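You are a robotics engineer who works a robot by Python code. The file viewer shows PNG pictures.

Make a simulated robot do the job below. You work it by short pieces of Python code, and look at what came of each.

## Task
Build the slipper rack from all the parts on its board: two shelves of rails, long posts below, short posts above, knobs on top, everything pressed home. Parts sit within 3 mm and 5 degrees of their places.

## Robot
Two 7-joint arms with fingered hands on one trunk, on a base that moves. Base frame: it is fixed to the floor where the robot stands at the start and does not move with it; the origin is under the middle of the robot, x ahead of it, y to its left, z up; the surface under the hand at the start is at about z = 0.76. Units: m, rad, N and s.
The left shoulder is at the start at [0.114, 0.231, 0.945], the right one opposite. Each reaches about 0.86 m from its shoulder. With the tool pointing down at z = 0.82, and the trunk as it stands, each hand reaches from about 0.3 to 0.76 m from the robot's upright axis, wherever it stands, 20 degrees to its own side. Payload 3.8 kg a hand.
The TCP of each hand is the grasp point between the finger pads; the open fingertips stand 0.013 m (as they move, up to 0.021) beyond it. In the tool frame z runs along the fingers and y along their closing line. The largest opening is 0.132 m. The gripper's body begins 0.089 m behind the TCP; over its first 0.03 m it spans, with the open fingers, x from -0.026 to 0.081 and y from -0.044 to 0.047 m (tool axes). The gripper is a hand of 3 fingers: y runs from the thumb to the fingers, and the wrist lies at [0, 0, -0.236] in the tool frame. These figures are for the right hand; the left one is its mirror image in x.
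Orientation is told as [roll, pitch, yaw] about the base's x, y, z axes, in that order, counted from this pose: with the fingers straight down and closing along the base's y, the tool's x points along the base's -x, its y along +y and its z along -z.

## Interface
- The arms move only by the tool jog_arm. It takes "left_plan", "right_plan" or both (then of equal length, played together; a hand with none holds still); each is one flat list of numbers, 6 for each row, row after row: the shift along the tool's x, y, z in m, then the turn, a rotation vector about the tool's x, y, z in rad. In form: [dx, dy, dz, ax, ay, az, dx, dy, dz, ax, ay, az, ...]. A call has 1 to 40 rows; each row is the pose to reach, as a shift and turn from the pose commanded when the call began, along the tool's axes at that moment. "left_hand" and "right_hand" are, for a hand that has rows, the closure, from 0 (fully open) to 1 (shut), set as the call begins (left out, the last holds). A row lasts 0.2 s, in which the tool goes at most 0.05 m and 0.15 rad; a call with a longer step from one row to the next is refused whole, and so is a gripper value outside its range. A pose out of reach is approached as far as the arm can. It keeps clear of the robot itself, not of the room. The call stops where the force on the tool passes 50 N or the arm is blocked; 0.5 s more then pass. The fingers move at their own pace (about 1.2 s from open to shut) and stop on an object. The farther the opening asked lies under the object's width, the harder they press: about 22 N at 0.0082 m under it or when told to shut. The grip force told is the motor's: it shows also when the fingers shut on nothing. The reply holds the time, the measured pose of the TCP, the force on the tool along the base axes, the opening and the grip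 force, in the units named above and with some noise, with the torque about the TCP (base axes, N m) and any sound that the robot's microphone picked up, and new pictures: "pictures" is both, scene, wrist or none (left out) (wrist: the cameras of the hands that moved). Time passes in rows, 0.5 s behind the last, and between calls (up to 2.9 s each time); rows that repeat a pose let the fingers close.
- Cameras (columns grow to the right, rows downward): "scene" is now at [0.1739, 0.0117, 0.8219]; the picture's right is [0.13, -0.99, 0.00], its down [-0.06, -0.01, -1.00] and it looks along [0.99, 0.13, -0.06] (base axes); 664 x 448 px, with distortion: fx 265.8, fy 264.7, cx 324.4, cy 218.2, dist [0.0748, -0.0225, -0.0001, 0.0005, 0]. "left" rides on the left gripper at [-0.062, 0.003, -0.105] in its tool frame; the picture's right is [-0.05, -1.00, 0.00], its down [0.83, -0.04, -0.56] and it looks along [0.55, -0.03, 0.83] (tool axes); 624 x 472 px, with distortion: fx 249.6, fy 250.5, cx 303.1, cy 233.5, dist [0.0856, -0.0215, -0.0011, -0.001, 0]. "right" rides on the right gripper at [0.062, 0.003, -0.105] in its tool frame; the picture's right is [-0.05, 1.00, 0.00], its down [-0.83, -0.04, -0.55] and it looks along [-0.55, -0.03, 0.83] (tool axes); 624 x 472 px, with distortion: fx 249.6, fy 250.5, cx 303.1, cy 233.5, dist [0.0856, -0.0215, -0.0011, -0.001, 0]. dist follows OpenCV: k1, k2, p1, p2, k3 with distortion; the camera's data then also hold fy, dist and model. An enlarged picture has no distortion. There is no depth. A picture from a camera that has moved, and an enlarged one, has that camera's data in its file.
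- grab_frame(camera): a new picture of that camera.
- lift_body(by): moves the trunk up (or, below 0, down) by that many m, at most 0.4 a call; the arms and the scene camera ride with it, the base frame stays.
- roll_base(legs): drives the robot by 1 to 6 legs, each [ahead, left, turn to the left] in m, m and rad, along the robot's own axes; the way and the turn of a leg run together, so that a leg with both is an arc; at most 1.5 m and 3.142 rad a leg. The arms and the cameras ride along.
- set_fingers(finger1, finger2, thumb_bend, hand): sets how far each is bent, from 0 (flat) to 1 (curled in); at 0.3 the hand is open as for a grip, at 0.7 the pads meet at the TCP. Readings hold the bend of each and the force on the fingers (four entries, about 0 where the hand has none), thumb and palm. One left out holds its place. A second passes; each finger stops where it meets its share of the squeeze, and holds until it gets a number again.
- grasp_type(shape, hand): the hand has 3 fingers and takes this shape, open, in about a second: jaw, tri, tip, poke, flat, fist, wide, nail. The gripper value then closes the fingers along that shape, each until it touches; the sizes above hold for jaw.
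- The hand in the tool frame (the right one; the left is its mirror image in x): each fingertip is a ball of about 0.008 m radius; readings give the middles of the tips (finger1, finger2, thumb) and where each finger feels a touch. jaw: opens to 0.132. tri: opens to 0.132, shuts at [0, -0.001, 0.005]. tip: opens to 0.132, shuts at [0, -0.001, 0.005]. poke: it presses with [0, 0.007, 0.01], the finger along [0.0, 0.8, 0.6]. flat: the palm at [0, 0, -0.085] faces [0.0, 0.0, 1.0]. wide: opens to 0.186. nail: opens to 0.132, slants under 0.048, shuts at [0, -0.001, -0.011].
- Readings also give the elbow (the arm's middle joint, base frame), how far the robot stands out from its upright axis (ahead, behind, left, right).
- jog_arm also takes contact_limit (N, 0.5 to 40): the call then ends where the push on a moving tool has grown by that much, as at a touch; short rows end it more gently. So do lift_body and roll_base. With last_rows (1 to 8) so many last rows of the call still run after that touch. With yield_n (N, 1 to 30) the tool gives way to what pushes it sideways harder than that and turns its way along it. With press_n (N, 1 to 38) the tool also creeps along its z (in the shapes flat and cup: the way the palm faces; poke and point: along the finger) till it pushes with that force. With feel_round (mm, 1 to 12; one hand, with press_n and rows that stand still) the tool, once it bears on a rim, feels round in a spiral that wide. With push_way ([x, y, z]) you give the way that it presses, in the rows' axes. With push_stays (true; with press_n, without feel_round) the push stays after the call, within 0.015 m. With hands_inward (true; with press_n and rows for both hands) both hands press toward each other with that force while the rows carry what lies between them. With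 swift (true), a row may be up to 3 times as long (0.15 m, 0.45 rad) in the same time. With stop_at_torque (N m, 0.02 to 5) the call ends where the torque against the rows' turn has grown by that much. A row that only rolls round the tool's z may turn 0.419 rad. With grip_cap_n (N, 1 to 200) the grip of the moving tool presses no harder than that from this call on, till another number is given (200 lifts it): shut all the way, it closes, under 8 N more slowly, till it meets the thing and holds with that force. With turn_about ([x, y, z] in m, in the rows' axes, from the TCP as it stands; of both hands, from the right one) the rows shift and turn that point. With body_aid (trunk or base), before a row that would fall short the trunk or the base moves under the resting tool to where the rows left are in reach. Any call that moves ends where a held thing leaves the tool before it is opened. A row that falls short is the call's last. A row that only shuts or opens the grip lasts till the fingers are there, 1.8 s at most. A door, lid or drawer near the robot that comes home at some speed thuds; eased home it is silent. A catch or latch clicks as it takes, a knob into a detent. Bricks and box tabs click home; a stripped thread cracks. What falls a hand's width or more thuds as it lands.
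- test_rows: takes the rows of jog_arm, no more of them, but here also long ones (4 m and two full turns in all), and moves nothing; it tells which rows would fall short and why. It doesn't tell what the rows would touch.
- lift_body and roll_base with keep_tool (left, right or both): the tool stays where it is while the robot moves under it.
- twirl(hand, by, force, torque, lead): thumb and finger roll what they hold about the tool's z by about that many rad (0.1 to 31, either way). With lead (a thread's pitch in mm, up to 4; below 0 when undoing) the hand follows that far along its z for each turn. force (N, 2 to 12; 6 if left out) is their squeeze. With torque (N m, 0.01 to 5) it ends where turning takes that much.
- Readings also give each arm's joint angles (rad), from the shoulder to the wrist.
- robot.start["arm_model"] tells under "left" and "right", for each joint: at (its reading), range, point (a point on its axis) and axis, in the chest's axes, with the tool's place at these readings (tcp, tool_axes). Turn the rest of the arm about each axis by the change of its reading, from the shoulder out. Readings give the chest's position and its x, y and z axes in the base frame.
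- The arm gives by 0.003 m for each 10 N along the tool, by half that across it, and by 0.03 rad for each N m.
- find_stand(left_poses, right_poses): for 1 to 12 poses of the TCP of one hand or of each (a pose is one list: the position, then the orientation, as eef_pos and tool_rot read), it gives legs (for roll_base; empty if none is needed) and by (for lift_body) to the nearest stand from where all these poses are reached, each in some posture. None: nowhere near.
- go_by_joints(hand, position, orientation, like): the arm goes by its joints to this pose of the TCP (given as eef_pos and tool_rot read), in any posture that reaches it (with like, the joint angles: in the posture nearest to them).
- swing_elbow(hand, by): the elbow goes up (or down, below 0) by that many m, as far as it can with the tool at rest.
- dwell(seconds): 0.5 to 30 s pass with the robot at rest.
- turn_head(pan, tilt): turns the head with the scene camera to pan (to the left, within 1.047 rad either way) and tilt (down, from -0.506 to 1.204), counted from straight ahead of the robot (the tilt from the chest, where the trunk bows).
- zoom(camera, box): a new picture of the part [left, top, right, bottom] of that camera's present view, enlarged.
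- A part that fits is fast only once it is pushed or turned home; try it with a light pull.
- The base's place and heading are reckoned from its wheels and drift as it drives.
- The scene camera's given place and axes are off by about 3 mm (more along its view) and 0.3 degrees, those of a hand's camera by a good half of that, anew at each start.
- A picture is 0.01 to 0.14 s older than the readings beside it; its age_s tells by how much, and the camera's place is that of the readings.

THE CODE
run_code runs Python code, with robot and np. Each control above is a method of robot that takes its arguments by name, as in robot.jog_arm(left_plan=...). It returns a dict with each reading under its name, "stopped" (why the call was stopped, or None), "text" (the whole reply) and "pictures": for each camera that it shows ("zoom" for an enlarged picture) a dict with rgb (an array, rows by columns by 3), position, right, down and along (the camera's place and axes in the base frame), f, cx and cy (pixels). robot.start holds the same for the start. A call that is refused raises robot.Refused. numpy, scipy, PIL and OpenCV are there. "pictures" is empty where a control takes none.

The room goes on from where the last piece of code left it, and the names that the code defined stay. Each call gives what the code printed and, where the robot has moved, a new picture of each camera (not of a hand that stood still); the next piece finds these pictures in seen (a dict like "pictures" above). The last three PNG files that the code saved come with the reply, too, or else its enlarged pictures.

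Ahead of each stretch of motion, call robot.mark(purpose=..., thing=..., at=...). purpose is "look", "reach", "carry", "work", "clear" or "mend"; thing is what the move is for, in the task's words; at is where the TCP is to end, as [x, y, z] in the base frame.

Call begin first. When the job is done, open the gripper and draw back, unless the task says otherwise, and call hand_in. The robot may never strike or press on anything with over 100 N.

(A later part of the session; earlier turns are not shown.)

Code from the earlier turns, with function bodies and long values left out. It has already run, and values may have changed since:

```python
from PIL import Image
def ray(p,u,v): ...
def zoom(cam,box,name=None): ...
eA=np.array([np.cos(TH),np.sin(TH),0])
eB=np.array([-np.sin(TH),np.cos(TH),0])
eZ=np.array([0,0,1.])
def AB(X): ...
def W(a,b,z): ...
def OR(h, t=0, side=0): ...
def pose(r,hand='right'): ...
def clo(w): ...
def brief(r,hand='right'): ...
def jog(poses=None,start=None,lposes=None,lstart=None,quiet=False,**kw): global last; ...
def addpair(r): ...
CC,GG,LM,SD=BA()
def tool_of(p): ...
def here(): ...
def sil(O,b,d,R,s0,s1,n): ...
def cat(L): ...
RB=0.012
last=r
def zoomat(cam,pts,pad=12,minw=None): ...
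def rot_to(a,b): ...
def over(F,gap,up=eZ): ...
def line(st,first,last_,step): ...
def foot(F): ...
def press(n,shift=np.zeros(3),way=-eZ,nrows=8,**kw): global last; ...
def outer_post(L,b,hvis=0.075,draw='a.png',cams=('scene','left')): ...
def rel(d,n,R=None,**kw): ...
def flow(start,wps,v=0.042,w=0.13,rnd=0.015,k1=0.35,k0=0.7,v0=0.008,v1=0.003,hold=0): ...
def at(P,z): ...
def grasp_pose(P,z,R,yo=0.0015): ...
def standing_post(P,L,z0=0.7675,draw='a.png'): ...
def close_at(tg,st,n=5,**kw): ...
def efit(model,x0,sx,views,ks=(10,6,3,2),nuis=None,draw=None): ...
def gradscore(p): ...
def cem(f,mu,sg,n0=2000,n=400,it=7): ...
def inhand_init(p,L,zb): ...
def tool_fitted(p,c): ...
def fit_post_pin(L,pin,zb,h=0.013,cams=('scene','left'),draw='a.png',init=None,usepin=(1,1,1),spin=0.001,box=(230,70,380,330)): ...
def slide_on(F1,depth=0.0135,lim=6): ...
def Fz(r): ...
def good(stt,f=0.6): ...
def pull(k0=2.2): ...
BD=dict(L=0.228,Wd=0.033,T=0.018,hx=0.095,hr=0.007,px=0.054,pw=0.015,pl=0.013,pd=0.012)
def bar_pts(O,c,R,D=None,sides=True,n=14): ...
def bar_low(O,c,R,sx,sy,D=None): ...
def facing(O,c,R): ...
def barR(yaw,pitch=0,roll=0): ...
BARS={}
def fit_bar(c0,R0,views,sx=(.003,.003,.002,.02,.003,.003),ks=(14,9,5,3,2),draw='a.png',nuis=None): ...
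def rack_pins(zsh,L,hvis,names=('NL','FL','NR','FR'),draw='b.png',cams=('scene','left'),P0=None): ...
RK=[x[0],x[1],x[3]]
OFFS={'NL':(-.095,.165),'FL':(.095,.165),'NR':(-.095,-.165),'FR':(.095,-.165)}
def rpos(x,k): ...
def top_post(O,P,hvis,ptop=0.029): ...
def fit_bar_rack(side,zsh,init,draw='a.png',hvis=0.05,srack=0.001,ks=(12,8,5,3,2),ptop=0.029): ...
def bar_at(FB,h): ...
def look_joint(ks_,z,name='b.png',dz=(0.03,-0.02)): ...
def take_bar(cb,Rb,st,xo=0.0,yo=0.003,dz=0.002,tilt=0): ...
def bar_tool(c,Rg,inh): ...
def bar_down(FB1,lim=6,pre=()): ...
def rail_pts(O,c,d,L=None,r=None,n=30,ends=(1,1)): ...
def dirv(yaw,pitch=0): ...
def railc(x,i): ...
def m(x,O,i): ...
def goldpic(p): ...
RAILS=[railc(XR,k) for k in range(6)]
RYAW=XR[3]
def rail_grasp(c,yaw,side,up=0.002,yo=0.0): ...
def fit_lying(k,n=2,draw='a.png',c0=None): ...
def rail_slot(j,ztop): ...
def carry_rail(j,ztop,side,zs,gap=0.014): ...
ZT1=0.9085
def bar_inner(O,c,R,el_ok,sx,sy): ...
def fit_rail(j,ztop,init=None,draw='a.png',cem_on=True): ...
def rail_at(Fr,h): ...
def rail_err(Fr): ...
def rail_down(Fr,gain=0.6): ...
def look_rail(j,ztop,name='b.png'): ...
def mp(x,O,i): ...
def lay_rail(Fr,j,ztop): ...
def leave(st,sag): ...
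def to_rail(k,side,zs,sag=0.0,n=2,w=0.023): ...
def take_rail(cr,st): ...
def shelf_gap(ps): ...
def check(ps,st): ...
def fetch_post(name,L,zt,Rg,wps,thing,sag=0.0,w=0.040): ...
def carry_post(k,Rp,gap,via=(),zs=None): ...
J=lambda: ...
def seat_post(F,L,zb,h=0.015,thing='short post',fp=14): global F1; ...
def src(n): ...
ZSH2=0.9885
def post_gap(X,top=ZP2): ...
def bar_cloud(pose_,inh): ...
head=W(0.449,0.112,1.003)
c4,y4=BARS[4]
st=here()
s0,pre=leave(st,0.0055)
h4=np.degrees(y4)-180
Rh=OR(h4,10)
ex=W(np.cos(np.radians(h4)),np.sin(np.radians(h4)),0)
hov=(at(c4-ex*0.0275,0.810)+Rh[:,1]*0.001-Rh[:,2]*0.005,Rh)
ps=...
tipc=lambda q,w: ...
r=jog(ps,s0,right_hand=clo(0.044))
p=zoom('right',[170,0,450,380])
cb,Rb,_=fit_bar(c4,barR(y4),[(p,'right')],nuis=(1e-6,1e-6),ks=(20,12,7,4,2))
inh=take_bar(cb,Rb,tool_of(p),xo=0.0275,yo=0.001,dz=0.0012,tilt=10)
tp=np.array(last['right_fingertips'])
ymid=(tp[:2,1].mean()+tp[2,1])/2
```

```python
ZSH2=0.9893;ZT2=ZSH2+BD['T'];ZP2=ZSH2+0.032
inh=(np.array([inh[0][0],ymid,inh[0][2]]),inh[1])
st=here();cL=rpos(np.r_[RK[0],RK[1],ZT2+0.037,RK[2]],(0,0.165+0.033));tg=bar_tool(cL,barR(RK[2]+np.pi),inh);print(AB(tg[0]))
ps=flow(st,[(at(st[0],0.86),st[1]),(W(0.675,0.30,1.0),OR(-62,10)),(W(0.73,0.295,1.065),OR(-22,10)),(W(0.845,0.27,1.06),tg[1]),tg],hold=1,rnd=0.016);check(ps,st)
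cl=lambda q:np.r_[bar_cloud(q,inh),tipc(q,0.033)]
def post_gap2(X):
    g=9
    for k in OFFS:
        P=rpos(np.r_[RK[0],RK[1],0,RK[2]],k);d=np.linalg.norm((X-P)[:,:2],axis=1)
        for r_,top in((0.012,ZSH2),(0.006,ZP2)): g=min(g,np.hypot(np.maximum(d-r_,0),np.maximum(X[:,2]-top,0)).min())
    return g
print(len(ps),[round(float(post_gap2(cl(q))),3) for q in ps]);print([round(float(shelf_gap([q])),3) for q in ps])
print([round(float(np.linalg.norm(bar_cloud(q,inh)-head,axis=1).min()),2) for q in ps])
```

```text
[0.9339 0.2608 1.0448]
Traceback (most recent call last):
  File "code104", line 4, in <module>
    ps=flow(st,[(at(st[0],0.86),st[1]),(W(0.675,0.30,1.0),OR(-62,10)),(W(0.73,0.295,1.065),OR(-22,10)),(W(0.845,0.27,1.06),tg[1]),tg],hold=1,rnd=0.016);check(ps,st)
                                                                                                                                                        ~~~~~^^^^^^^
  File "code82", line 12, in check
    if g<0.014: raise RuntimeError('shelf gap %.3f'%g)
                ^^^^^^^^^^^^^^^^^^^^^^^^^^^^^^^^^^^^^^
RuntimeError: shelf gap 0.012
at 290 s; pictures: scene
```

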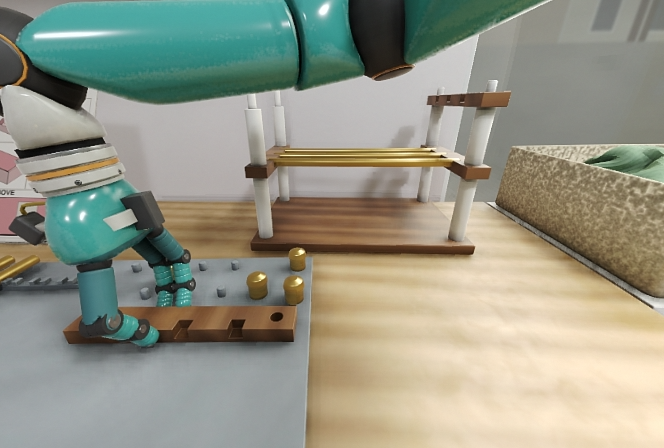

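```python
ps=flow(st,[(at(st[0],0.86),st[1]),(W(0.675,0.30,0.99),OR(-62,10)),(W(0.73,0.30,1.048),OR(-22,10)),(W(0.845,0.285,1.046),tg[1]),(W(0.89,0.278,1.043),tg[1]),(tg[0]-0.001*eZ,tg[1])],hold=1,rnd=0.016);check(ps,st)
cl=lambda q:np.r_[bar_cloud(q,inh),tipc(q,0.033)]
def post_gap2(X):
    g=9
    for k in OFFS:
        P=rpos(np.r_[RK[0],RK[1],0,RK[2]],k);d=np.linalg.norm((X-P)[:,:2],axis=1)
        for r_,top in((0.012,ZSH2),(0.006,ZP2)): g=min(g,np.hypot(np.maximum(d-r_,0),np.maximum(X[:,2]-top,0)).min())
    return g
print(len(ps),[round(float(post_gap2(cl(q))),3) for q in ps]);print([round(float(shelf_gap([q])),3) for q in ps])
print([round(float(np.linalg.norm(bar_cloud(q,inh)-head,axis=1).min()),2) for q in ps])
for q in ps[6:]: print(AB(q[0]).round(3),end=' ')
```

```text
23 [0.169, 0.169, 0.169, 0.166, 0.152, 0.136, 0.115, 0.09, 0.063, 0.039, 0.022, 0.012, 0.008, 0.023, 0.033, 0.026, 0.025, 0.02, 0.016, 0.013, 0.011, 0.011, 0.011]
[0.329, 0.317, 0.299, 0.269, 0.245, 0.225, 0.209, 0.198, 0.188, 0.177, 0.167, 0.157, 0.137, 0.103, 0.067, 0.035, 0.021, 0.017, 0.017, 0.017, 0.017, 0.017, 0.017]
[0.31, 0.3, 0.28, 0.26, 0.26, 0.26, 0.27, 0.28, 0.29, 0.29, 0.29, 0.28, 0.29, 0.31, 0.33, 0.36, 0.39, 0.4, 0.41, 0.42, 0.42, 0.42, 0.42]
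[0.675 0.299 0.977] [0.682 0.3   0.997] [0.692 0.3   1.008] [0.702 0.3   1.019] [0.712 0.3   1.03 ] [0.723 0.3   1.04 ] [0.743 0.298 1.047] [0.781 0.293 1.047] [0.821 0.288 1.046] [0.863 0.282 1.045] [0.891 0.276 1.043] [0.909 0.27  1.043] [0.921 0.266 1.044] [0.928 0.263 1.044] [0.933 0.261 1.044] [0.934 0.261 1.044] [0.934 0.261 1.044]
at 290 s; pictures: scene
```

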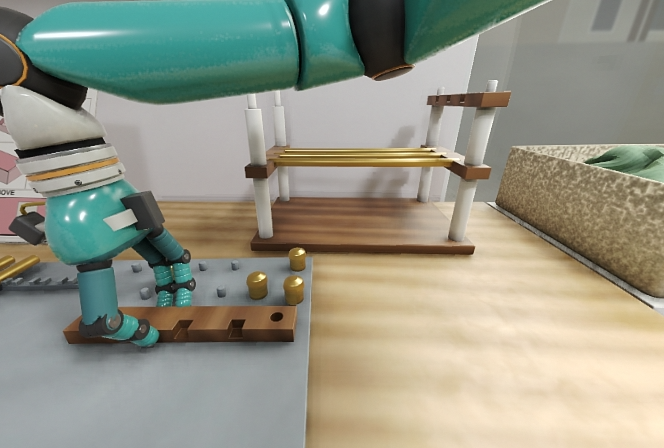

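```python
ps=flow(st,[(at(st[0],0.86),st[1]),(W(0.672,0.30,0.98),OR(-58,10)),(W(0.70,0.30,1.062),OR(-10,10)),(W(0.78,0.293,1.058),tg[1]),(W(0.845,0.285,1.047),tg[1]),(W(0.89,0.278,1.043),tg[1]),(tg[0]-0.001*eZ,tg[1])],hold=1,rnd=0.016);check(ps,st)
g=[round(float(post_gap2(cl(q))),3) for q in ps];print(len(ps),g);print(shelf_gap(ps))
assert min(g[:-4])>0.014
robot.mark(purpose='carry',thing='side bar of the upper shelf',at=list(at(tg[0]-0.033*eB,1.007)))
r=jog(ps,st);addpair(r);print(r['right_fingertips'],r['right_finger forces'])
FB=fit_bar_rack('L',ZSH2,inh,hvis=0.05)
```

```text
25 [0.169, 0.169, 0.169, 0.166, 0.153, 0.137, 0.117, 0.097, 0.076, 0.057, 0.044, 0.041, 0.038, 0.037, 0.038, 0.043, 0.038, 0.026, 0.026, 0.02, 0.016, 0.013, 0.011, 0.011, 0.011]
0.016724031301997212
t 295.4 stop: None | TCP [0.9343 0.26   1.0442] rpy [ 0.  -9.8 -0.6] F [ 0.3  0.5 -1. ] T [0.   0.   0.01] w 0.0305 g 22.3 elb [ 0.8  -0.02  1.22]
   > right joints allow a turn about the tool's z of: [3.142, -2.618]
   > stops so far: 1
[[0.0112, 0.0217, 0.0053], [-0.0118, 0.0222, 0.0048], [0.0002, -0.0244, 0.0032]] [9.2, 9.4, 0.1, 0.1, 18.5, 0.0]
bar [0.9629 0.259  1.042 ] yaw 179.51 pitch,roll [ 2.1  -0.88] ['92/113']
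hole(bottom)-shoulder mm: near [ 0.1  33.62 38.17] far [-0.02 33.54 31.23] roll -0.25 ['92/113', '133/152', '121/152'] hand err [ 0.2 -0.6 -0.2]
  rack [ 0.9608  0.0612  0.9897 -0.0084] sd mm [0.69 0.64 0.61]
at 295 s; pictures: scene, right, a.png
```

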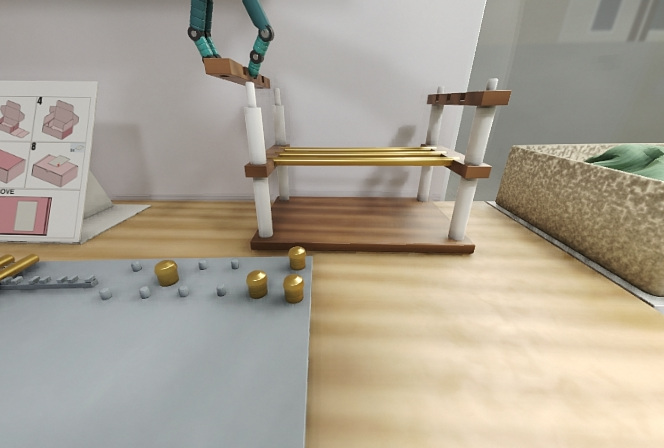

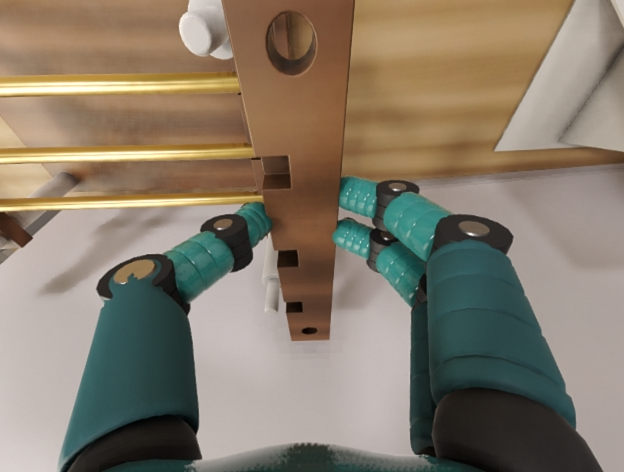

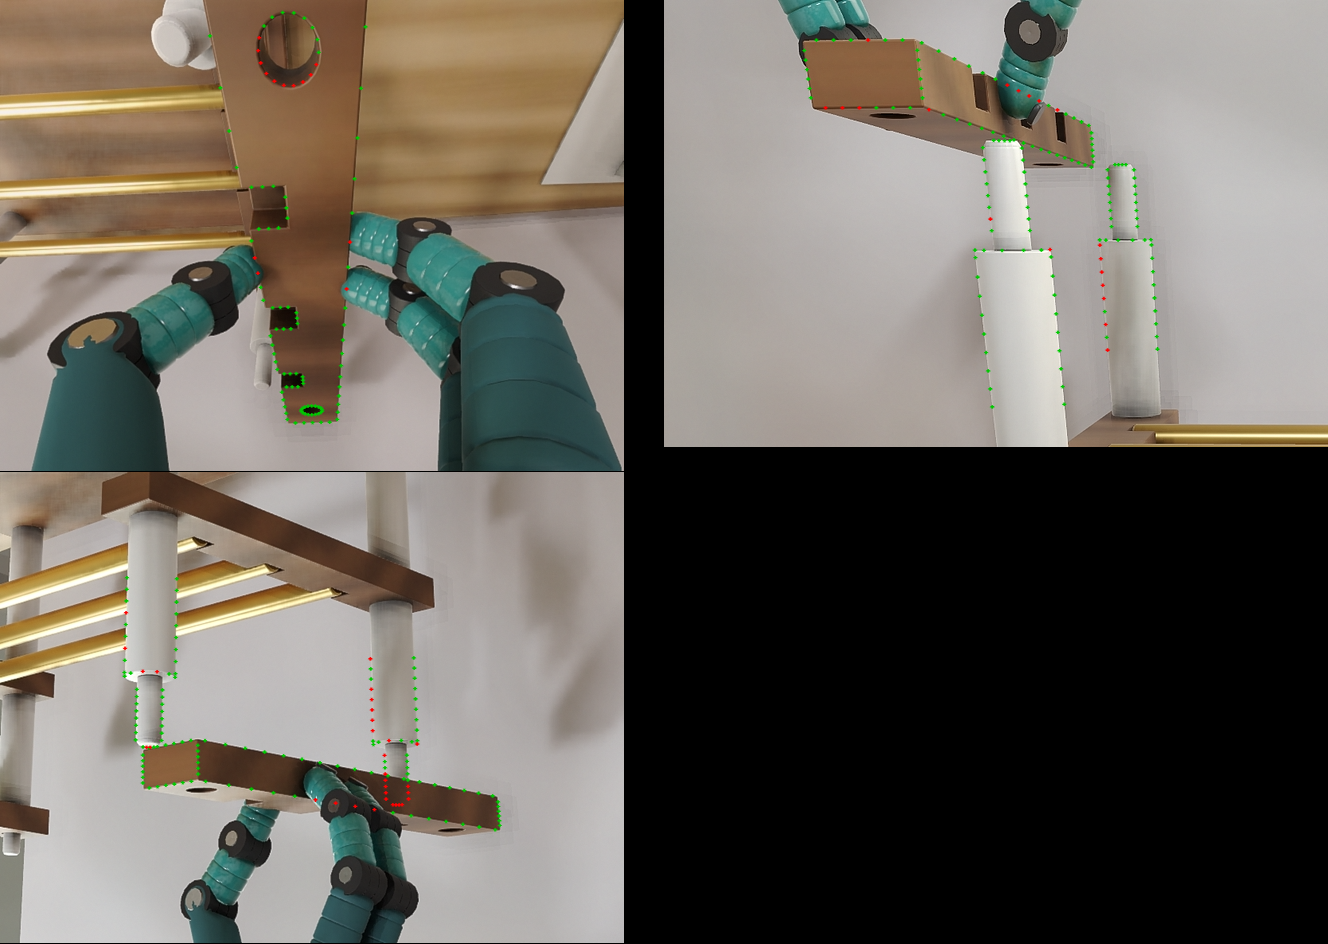

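```python
tg=bar_at(FB,0.038);st=FB['tool']
ps=flow(st,[(tg[0]+0.024*eB,tg[1]),tg],v=0.012,rnd=0.003,hold=1);check(ps,st)
print(len(ps),shelf_gap(ps),[round(float(post_gap2(bar_cloud(q,FB['inh']))),3) for q in ps])
r=jog(ps,st,contact_limit=4);addpair(r)
FB=fit_bar_rack('L',ZSH2,FB['inh'],hvis=0.05)
```

```text
6 0.01699688266793923 [0.005, 0.006, 0.006, 0.006, 0.006, 0.006]
t 297.5 stop: None | TCP [0.9324 0.2254 1.0452] rpy [ -0.4 -11.9  -0.5] F [ 0.1 -0.3 -1.4] T [ 0.   -0.01 -0.01] w 0.0305 g 22.7 elb [ 0.8  -0.06  1.23]
   > right joints allow a turn about the tool's z of: [3.142, -2.793]
   > stops so far: 1
bar [0.9608 0.2254 1.043 ] yaw 179.25 pitch,roll [0.01 0.33] ['96/113']
hole(bottom)-shoulder mm: near [-1.47  0.18 35.82] far [-1.48 -0.24 35.58] roll 0.24 ['96/113', '128/152', '127/152'] hand err [-0.1 -0.8 -0. ]
  rack [ 0.9609  0.0612  0.9897 -0.0085] sd mm [0.7  0.63 0.61]
at 298 s; pictures: scene, right, a.png
```

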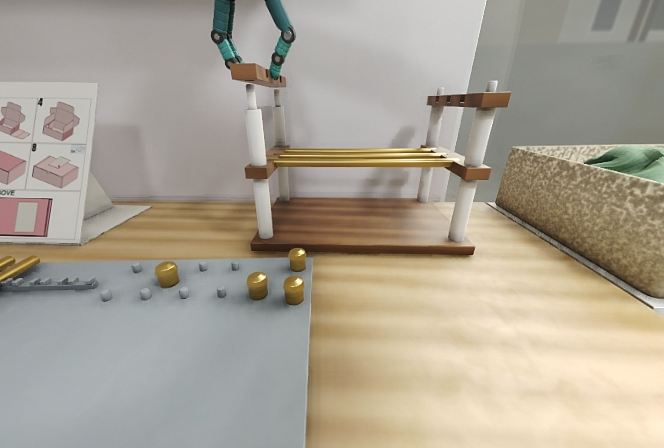

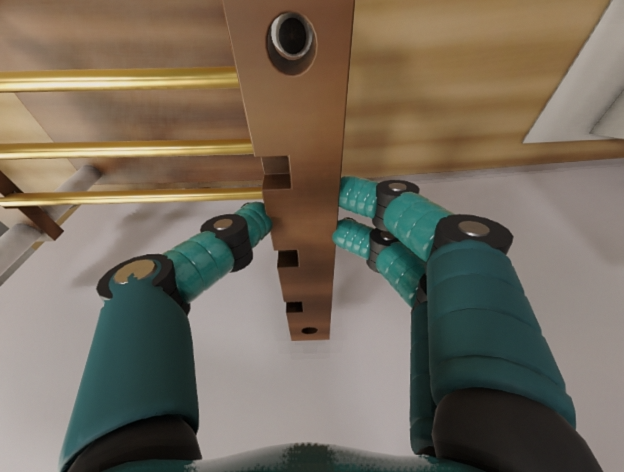

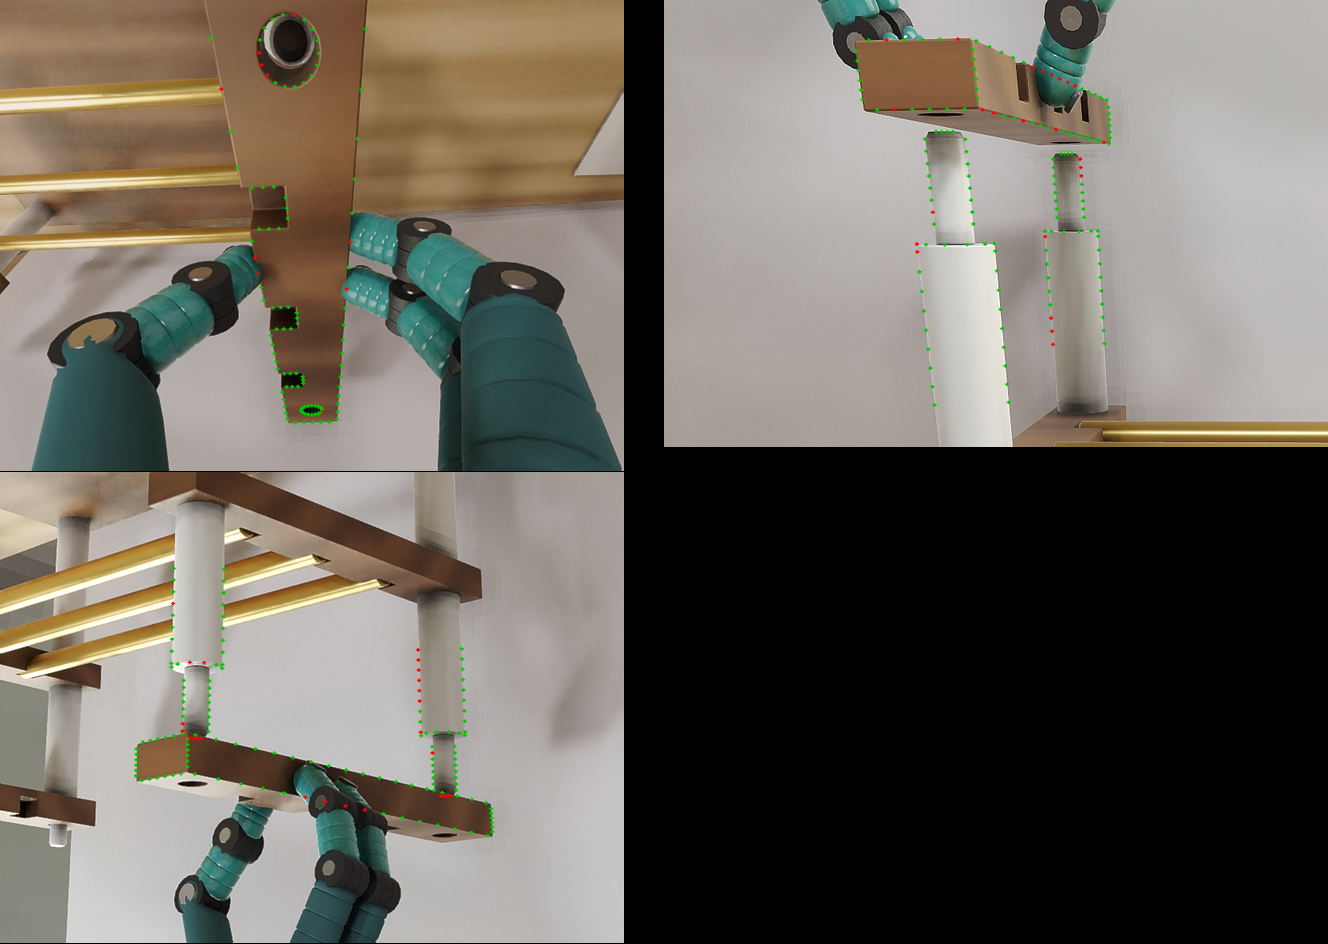

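```python
robot.mark(purpose='work',thing='side bar of the upper shelf',at=list(bar_at(FB,0)[0]))
r=bar_down(FB,pre=(0.036,));addpair(r);print(r['right_fingertips'],r['right_finger forces'])
FB2=fit_bar_rack('L',ZSH2,FB['inh'])
```

```text
t 300.8 stop: None | TCP [0.9335 0.2252 1.0095] rpy [  0.1 -11.9  -0.5] F [ 0.7  0.5 -0.7] T [ 0.02  0.01 -0.02] w 0.0305 g 22.1 elb [ 0.81 -0.06  1.21]
   > right joints allow a turn about the tool's z of: [3.142, -2.793]
   > stops so far: 1
[[0.0112, 0.0217, 0.0053], [-0.0119, 0.0202, 0.0056], [0.0002, -0.0244, 0.0032]] [9.3, 9.4, 0.0, 0.0, 18.8, 0.0]
bar [0.9628 0.2258 1.0069] yaw 179.45 pitch,roll [ 0.2 -0.5] ['76/113']
hole(bottom)-shoulder mm: near [-0.33 -0.1   0.75] far [-0.34 -0.38 -0.28] roll 0.07 ['78/113', '102/152', '165/243'] hand err [ 1.1 -0.1 -0.4]
  rack [ 0.9607  0.0612  0.9897 -0.0078] sd mm [0.69 0.63 0.62]
at 301 s; pictures: scene, right, a.png
```

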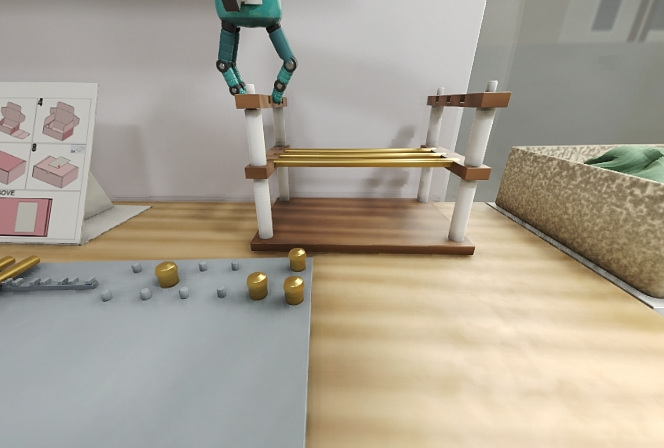

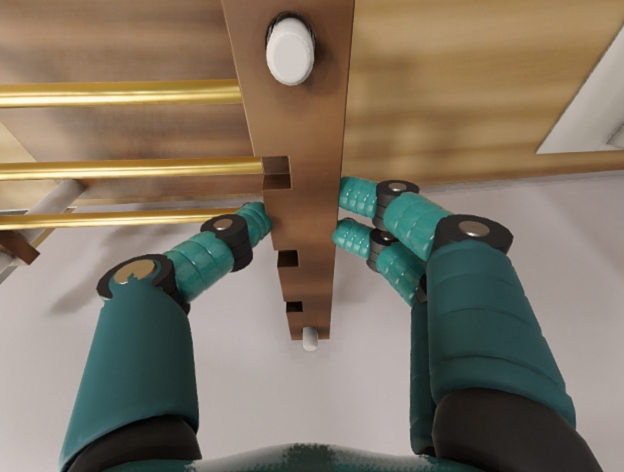

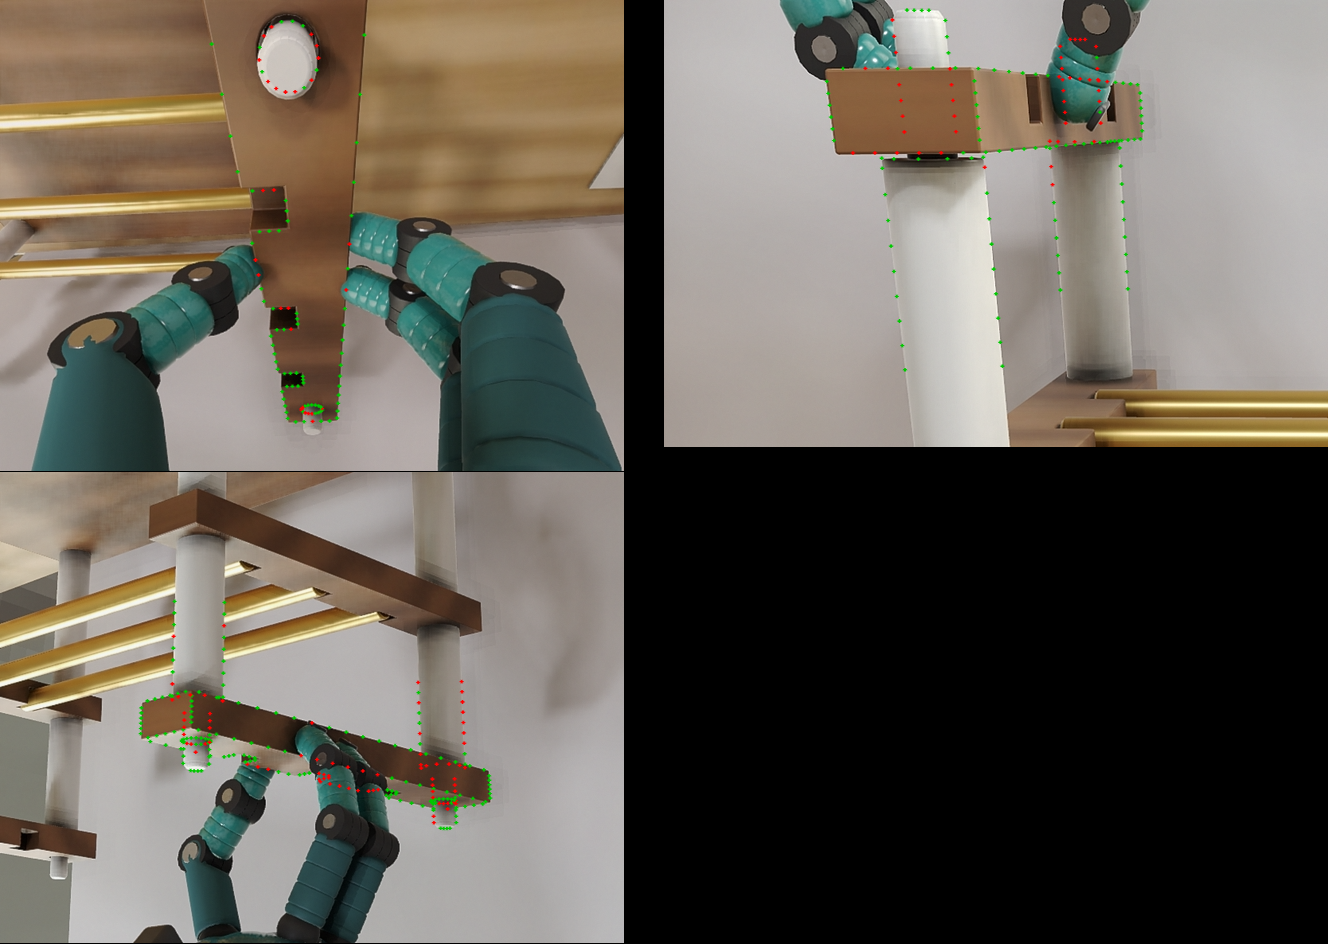

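```python
r=press(11,nrows=5);print(r['right_fingertips'])
look_joint(['NL','FL'],ZSH2)
```

```text
t 302.0 stop: None | TCP [0.9353 0.2264 1.0059] rpy [  0.5 -12.1  -0.6] F [ 0.8 -1.5 10.8] T [-0.02  0.02  0.01] w 0.031 g 21.9 elb [ 0.81 -0.06  1.21]
   > right joints allow a turn about the tool's z of: [3.142, -2.793]
   > stops so far: 1
   mean F [0.16, -1.41, 7.76] moved mm [ 3.   0.8 -1.3] fingers [10.4, 10.4, 0.1, 0.0, 22.1, 0.0]
[[0.0117, 0.0207, 0.0043], [-0.0119, 0.0202, 0.0056], [0.0002, -0.0244, 0.0032]]
at 302 s; pictures: scene, b.png
```

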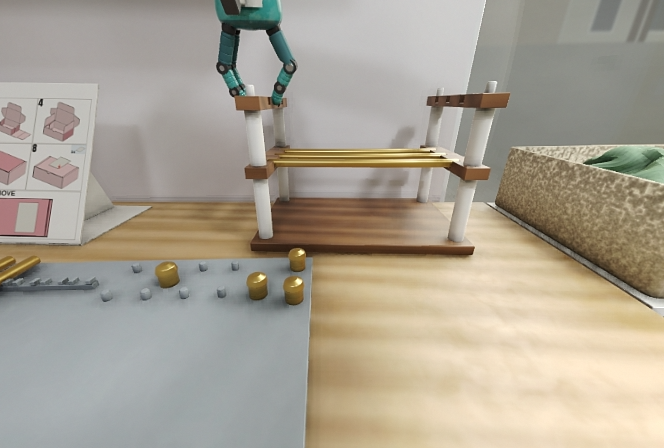

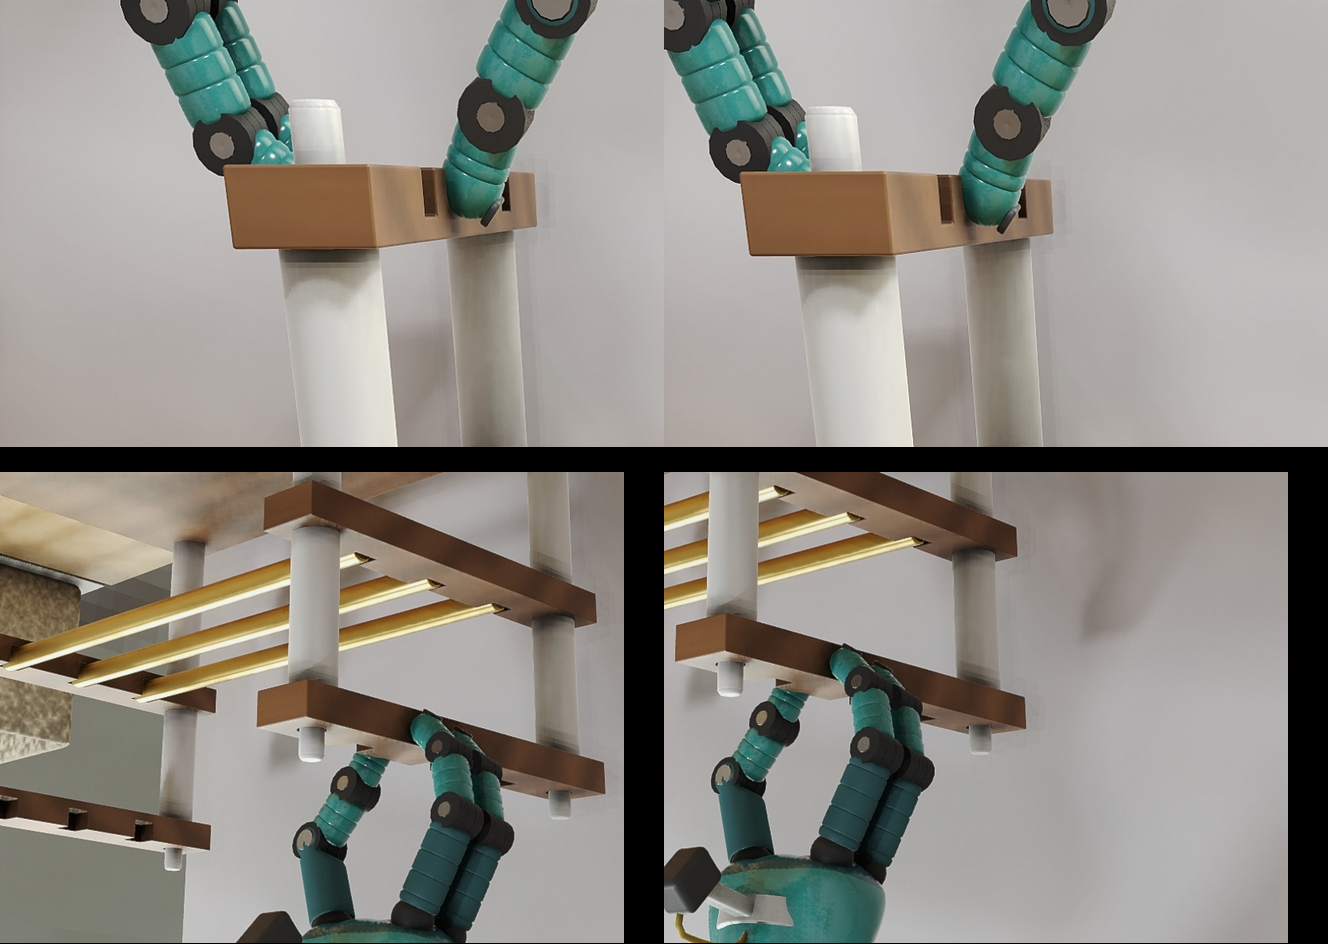

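```python
tl,Rl=pose(last,'left');print('left TCP',AB(tl),'wrist',AB(tl-0.236*Rl[:,2]),'elbow',AB(np.array(last['left_elbow'])))
pr=robot.grab_frame(camera='right')['pictures']['right'];t0,R0=tool_of(pr)
def moved(p,t1,R1):
    G=R1@R0.T;q=dict(p);q.update(position=t1+G@(np.array(p['position'])-t0),right=G@np.array(p['right']),down=G@np.array(p['down']),along=G@np.array(p['along']));return q
q=moved(pr,W(0.8685,0.2263,1.0049),OR(79.9,18))
for uv in((280,410),(281,435)):
    o,d=ray(q,*uv);s_=(1.14-o@eA)/(d@eA);print('room corner',AB(o+s_*d))
print([AB(x).round(4) for x in RAILS[3:]])
pl=robot.grab_frame(camera='left')['pictures']['left'];Image.fromarray(pl['rgb']).save('a.png');print(AB(np.array(pl['position'])),AB(np.array(pl['along'])))
print(last['text'].split('robot x')[1])
```

```text
left TCP [0.4697 0.6387 1.12  ] wrist [0.3805 0.7448 1.311 ] elbow [0.1511 0.5651 1.2421]
room corner [1.14   1.0835 1.016 ]
room corner [1.14   1.104  1.0745]
[array([0.6275, 0.5366, 0.7826]), array([0.6259, 0.5706, 0.7826]), array([0.6243, 0.6045, 0.7826])]
[0.3951 0.7229 1.1689] [ 0.6239 -0.6993 -0.3487]
, y, heading: [0.2814, -0.0563, 0.404]
stands out: [0.658, 0.28, 0.545, 0.5]
chest position: [0.297, -0.0486, 1.1291]
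chest axes: [[0.8671, 0.3675, -0.3362], [-0.3903, 0.9207, -0.0002], [0.3095, 0.1314, 0.9418]]
head pan, tilt: [-0.721, 0.421]
stops so far: 1
at 302 s; pictures: a.png
```

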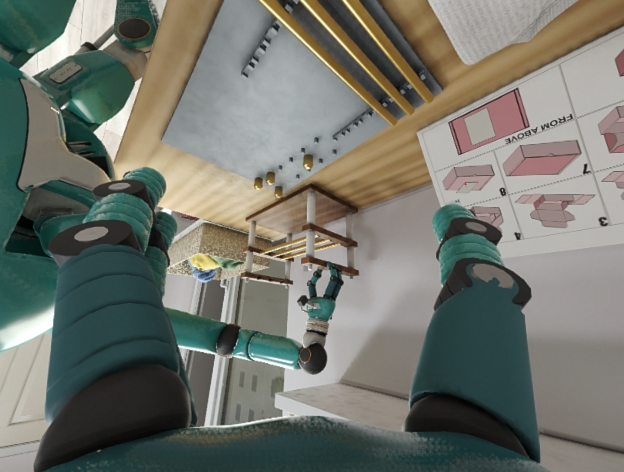

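```python
def rack_top(draw='b.png',cams=('scene','left'),sx=(.004,.004,.002,.01),ks=(14,9,6,3,2),nuis=None,RK0=None):
    """whole rack: short posts between the two bars, and the pins over the upper bars"""
    RK0=RK if RK0 is None else RK0
    x0=np.r_[RK0[0],RK0[1],ZSH2,RK0[2]];V=[];K=[]
    for c in cams:
        for sd_ in 'LR':
            V.append((zoomat(c,[rpos(x0,n+sd_)+dz*eZ for n in 'NF' for dz in(0.04,-0.19)],pad=10),c));K.append(['N'+sd_,'F'+sd_])
    def m(x,O,i):
        out=[]
        for k in K[i]:
            P=rpos(x,k);out+=[sil(O,P,eZ,RB,-0.070,-0.012,10),sil(O,P,eZ,RB,-0.195,-0.115,10)]
        s_=1 if K[i][0][1]=='L' else -1;c=rpos(x,(0,s_*0.165))+BD['T']*eZ;R=barR(x[3]+(np.pi if s_>0 else 0));fc=facing(V[i][0]['position'],rpos(x0,(0,s_*0.165)),barR(x0[3]+(np.pi if s_>0 else 0)))
        return cat(out+bar_low(O,c,R,*fc)+bar_low(O,c-(ZSH2-ZT1+BD['T'])*eZ,R,*fc))
    x,sd,stt,cs=efit(m,x0,sx,V,ks=ks,draw=draw,nuis=nuis);print('rack',x,sd,stt);return x,cs
st=here();s0,pre=leave(st,0.005);SH=0.095
g=rail_grasp(RAILS[3],RYAW,12);end=(at(g[0],0.885)-SH*eB,g[1])
ps=pre+flow(st,[(at(st[0],1.043)-0.004*eA,st[1]),(W(0.83,0.305,1.046),OR(0,8,3)),(W(0.69,0.40,0.96),g[1]),end],rnd=0.012);check(ps,s0)
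print(len(ps),shelf_gap(ps),[round(float(post_gap2(tipc(q,0.046))),3) for q in ps]);print([AB(q[0]).round(3).tolist() for q in ps[:9]])
robot.mark(purpose='reach',thing='rail',at=list(g[0]))
r=jog(ps,s0,right_hand=clo(0.046));addpair(r)
x_before,_=rack_top(nuis=(1e-6,1e-6),cams=('scene',),draw=None);xl_before,_=rack_top(nuis=(1e-6,1e-6),cams=('left',),draw=None);xb_before,_=rack_top()
```

```text
19 0.019225685809376482 [0.056, 0.056, 0.056, 0.058, 0.054, 0.02, 0.024, 0.062, 0.094, 0.131, 0.168, 0.206, 0.238, 0.259, 0.272, 0.281, 0.287, 0.29, 0.291]
[[0.936, 0.227, 1.005], [0.936, 0.227, 1.007], [0.935, 0.227, 1.015], [0.933, 0.227, 1.028], [0.921, 0.236, 1.043], [0.889, 0.26, 1.044], [0.856, 0.285, 1.045], [0.823, 0.31, 1.041], [0.792, 0.331, 1.022]]
t 306.0 stop: None | TCP [0.6239 0.4378 0.8848] rpy [11.5 -0.1  2.8] F [ 0.6 -0.7 -0.2] T [0.01 0.01 0.03] w 0.0464 g 0.0 elb [0.74 0.12 1.14]
   > right joints allow a turn about the tool's z of: [2.967, -3.316]
   > stops so far: 1
rack [ 0.9609  0.0617  0.9897 -0.0088] [0.0002 0.0001 0.0001 0.0008] ['117/128', '112/128']
rack [ 0.9628  0.0582  0.9906 -0.0097] [0.0003 0.0004 0.0002 0.0007] ['109/128', '62/128']
rack [ 0.9611  0.0613  0.9893 -0.0092] [0.0008 0.0009 0.0008 0.0011] ['115/128', '117/128', '110/128', '66/128']
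at 306 s; pictures: scene, right, b.png
```

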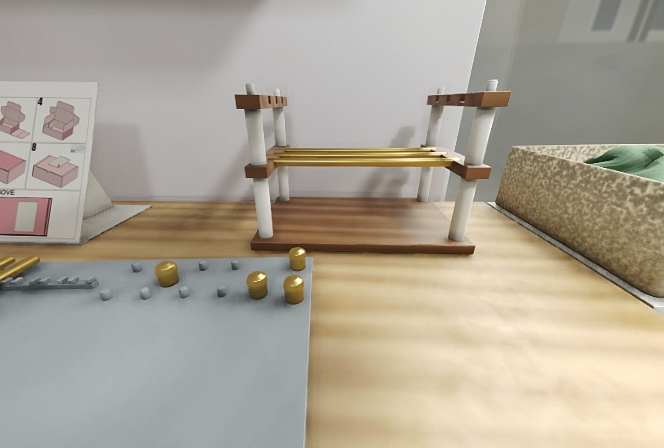

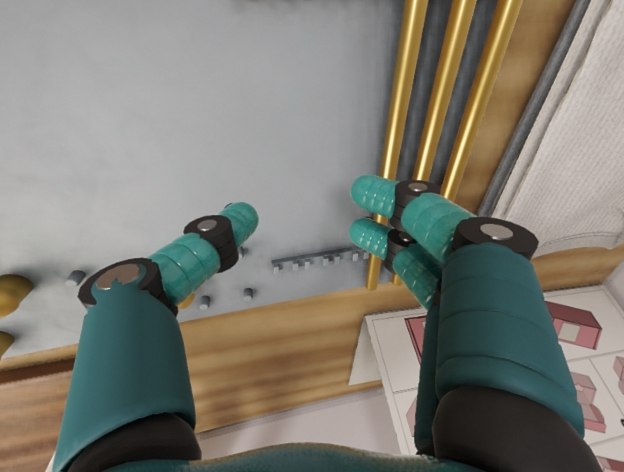

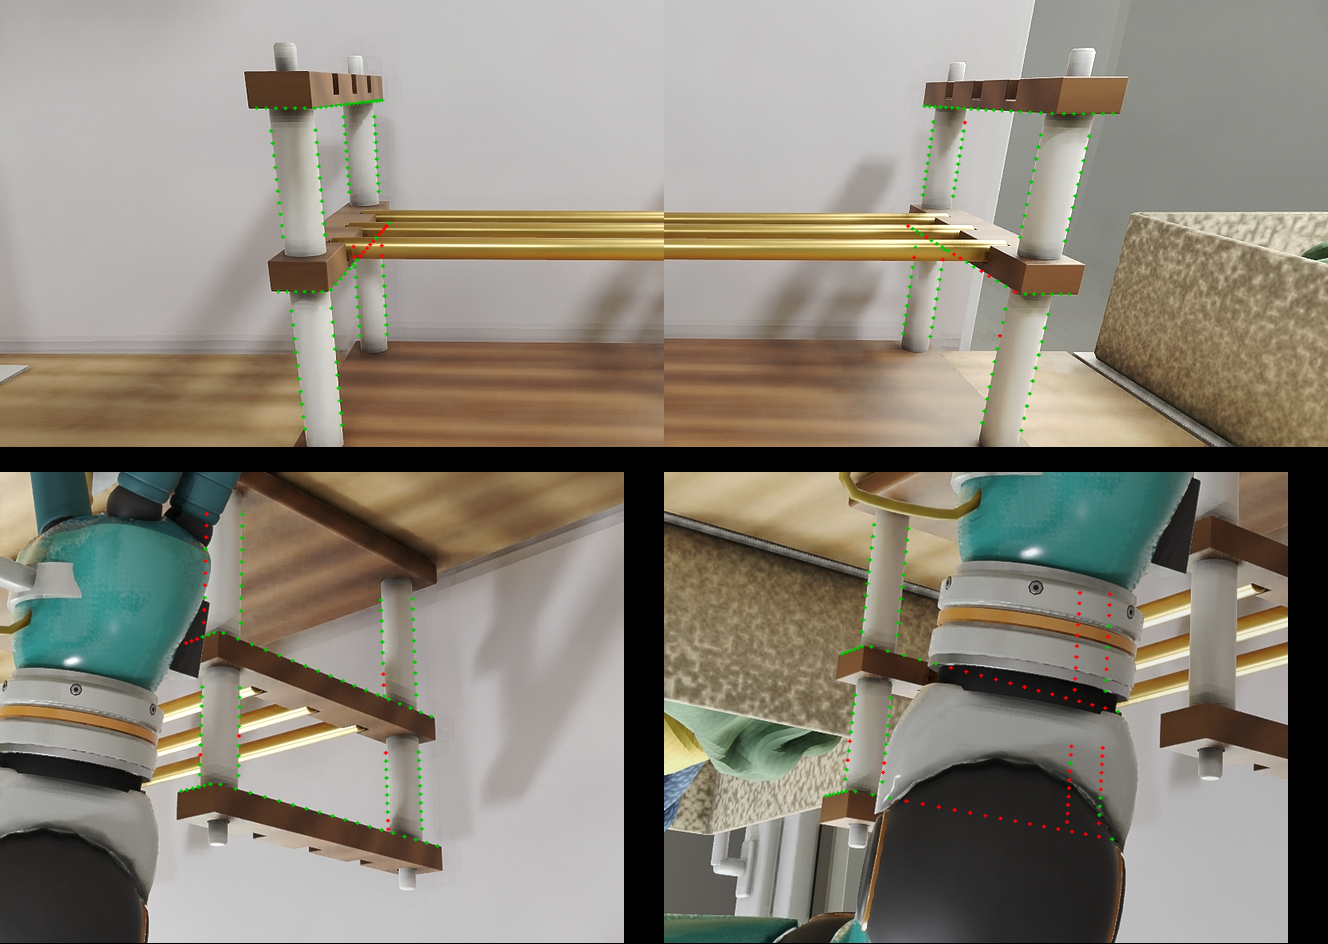

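```python
pk0=[zoomat('scene',[LM[k]-0.016*eZ],pad=10) for k in('k1','k2','k3','k4')]
hd=last['robot x, y, heading'][2] if 'robot x, y, heading' in last else 0.404
d=SH*eB;leg=[float(d[0]*np.cos(hd)+d[1]*np.sin(hd)),float(-d[0]*np.sin(hd)+d[1]*np.cos(hd)),0.0];print(leg)
r=robot.roll_base(legs=[leg],keep_tool='left');last=r;brief(r);brief(r,'left');print(r['text'].split('robot x')[1])
x_after,_=rack_top(nuis=(1e-6,1e-6),cams=('scene',),ks=(24,16,9,6,3,2),sx=(.006,.006,.002,.015))
```

```text
[0.06448302070075551, 0.06976345777916929, 0.0]
t 308.9 stop: None | TCP [0.6267 0.5346 0.8847] rpy [11.5 -0.1  2.7] F [ 0.2 -0.6 -0.7] T [ 0.03  0.01 -0.01] w 0.0464 g 0.1 elb [0.74 0.21 1.14]
   > stops so far: 1
t 308.9 stop: None | TCP [0.4716 0.6393 1.1194] rpy [ -0.1  35.9 129.9] F [-0.   0.6 -1.2] T [ 0.03  0.03 -0.03] w 0.1317 g 0.0 elb [0.11 0.65 1.25]
   > stops so far: 1
, y, heading: [0.3149, 0.035, 0.401]
stands out: [0.575, 0.28, 0.573, 0.322]
chest position: [0.335, 0.0423, 1.13]
chest axes: [[0.8665, 0.3659, -0.3395], [-0.3891, 0.9212, -0.0002], [0.3126, 0.1323, 0.9406]]
head pan, tilt: [-0.721, 0.421]
stops so far: 1
rack [ 0.9606  0.0622  0.9899 -0.01  ] [0.0002 0.0001 0.0001 0.0008] ['69/92', '115/128']
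at 309 s; pictures: scene, right, b.png
```

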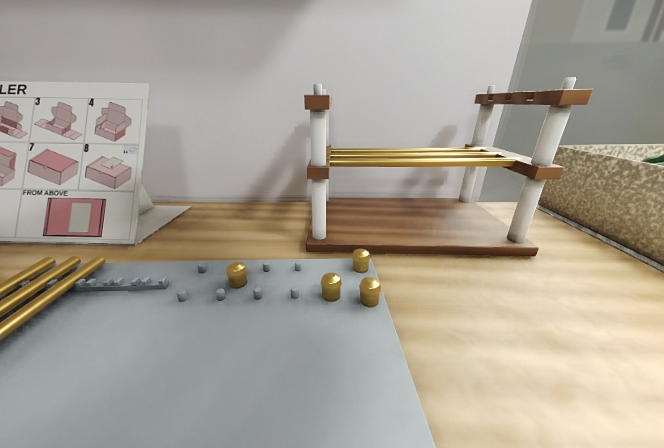

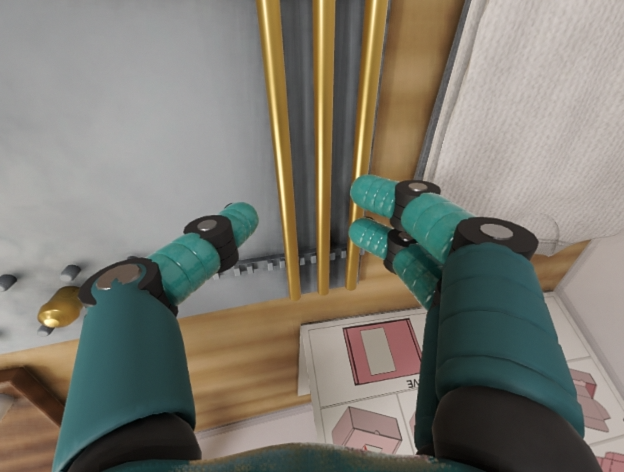

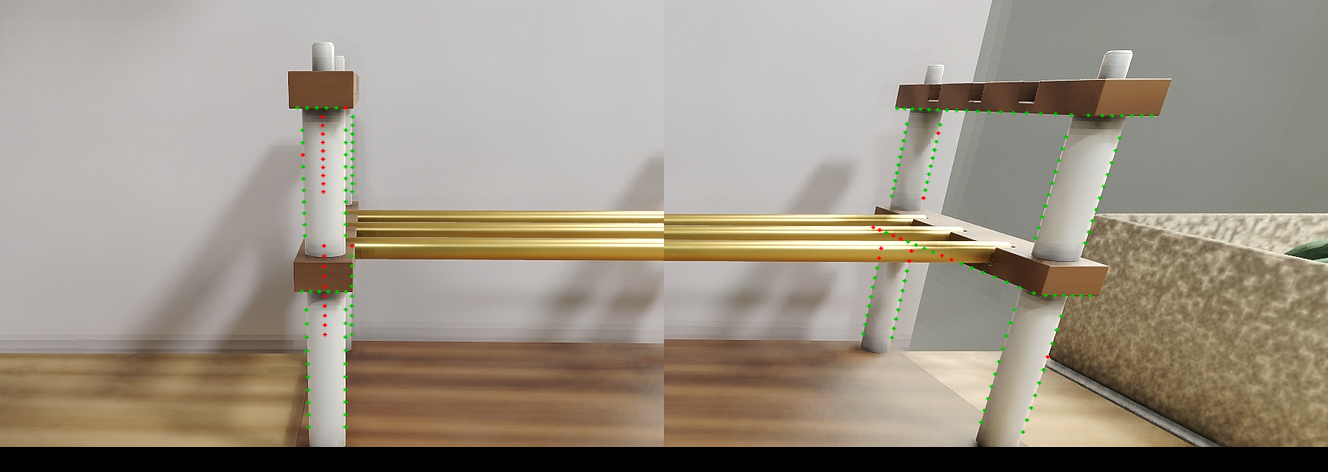

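```python
RK=np.array([0.9608,0.0617,-0.0092])
def to_rail2(k,side,wps,sag=0.0,n=2,w=0.023):
    st=here();g=rail_grasp(RAILS[k],RYAW,side);hov=(g[0]+0.026*eZ,g[1]);s0,pre=leave(st,sag)
    if sag==0: pre=[]
    ps=pre+flow(st,list(wps(st,hov))+[hov],rnd=0.015,hold=1);check(ps+[g],s0);print(len(ps),shelf_gap(ps),[round(float(post_gap2(tipc(q,w))),3) for q in ps])
    robot.mark(purpose='reach',thing='rail',at=list(g[0]))
    r=jog(ps,s0,right_hand=clo(w));addpair(r)
    cr,yr,st=fit_lying(k,n=n,draw='c.png')
    g=rail_grasp(at(cr,0.783),yr,side,up=0.0003,yo=0.0008)
    r=jog(flow(st,[g],v=0.007,v1=0.002),st,contact_limit=5);addpair(r);print(r['right_finger forces'])
    cr,yr,st=fit_lying(k,n=n,c0=cr,draw='c.png');e=st[1].T@(cr-st[0])
    if abs(e[1])>0.005 or not 0.001<e[2]<0.009: raise RuntimeError('look')
    return cr,st
cr,st=to_rail2(3,12,lambda st,hov:[])
take_rail(cr,st)
```

```text
8 0.29195158132132554 [0.365, 0.365, 0.365, 0.366, 0.366, 0.366, 0.366, 0.366]
t 310.5 stop: None | TCP [0.6286 0.5343 0.8147] rpy [12.   0.1  2.7] F [ 0.9  0.1 -0.2] T [0.04 0.   0.  ] w 0.0236 g 0.0 elb [0.74 0.21 1.1 ]
   > right joints allow a turn about the tool's z of: [2.618, -3.491]
   > stops so far: 1
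rail [0.6274 0.5391 0.7845 0.0441] [0.003  0.0002 0.0006 0.0014] ['59/127'] in tool [-0.0006 -0.0034  0.0303]
t 312.1 stop: None | TCP [0.6286 0.5362 0.7901] rpy [11.9  0.2  2.3] F [ 0.2 -0.5 -0.4] T [-0.    0.01 -0.01] w 0.0236 g 0.1 elb [0.74 0.22 1.09]
   > right joints allow a turn about the tool's z of: [2.618, -3.491]
   > stops so far: 1
[0.0, 0.1, 0.0, 0.0, 0.1, 0.1]
rail [0.6274 0.5382 0.7849 0.0436] [0.003  0.0002 0.0004 0.0012] ['65/127'] in tool [0.     0.0003 0.004 ]
t 313.6 stop: None | TCP [0.6287 0.5369 0.7875] rpy [11.9  0.2  2.2] F [ 0.  -0.1  0.7] T [0.02 0.02 0.03] w 0.0112 g 22.3 elb [0.74 0.22 1.09]
   > right joints allow a turn about the tool's z of: [2.618, -3.491]
   > stops so far: 1
   tips [[0.0128, 0.0127, 0.0053], [-0.0122, 0.0137, 0.005], [0.0003, -0.0121, 0.0025]] [9.9, 9.1, 0.1, 0.0, 19.5, 0.0]
at 314 s; pictures: scene, right, c.png
```

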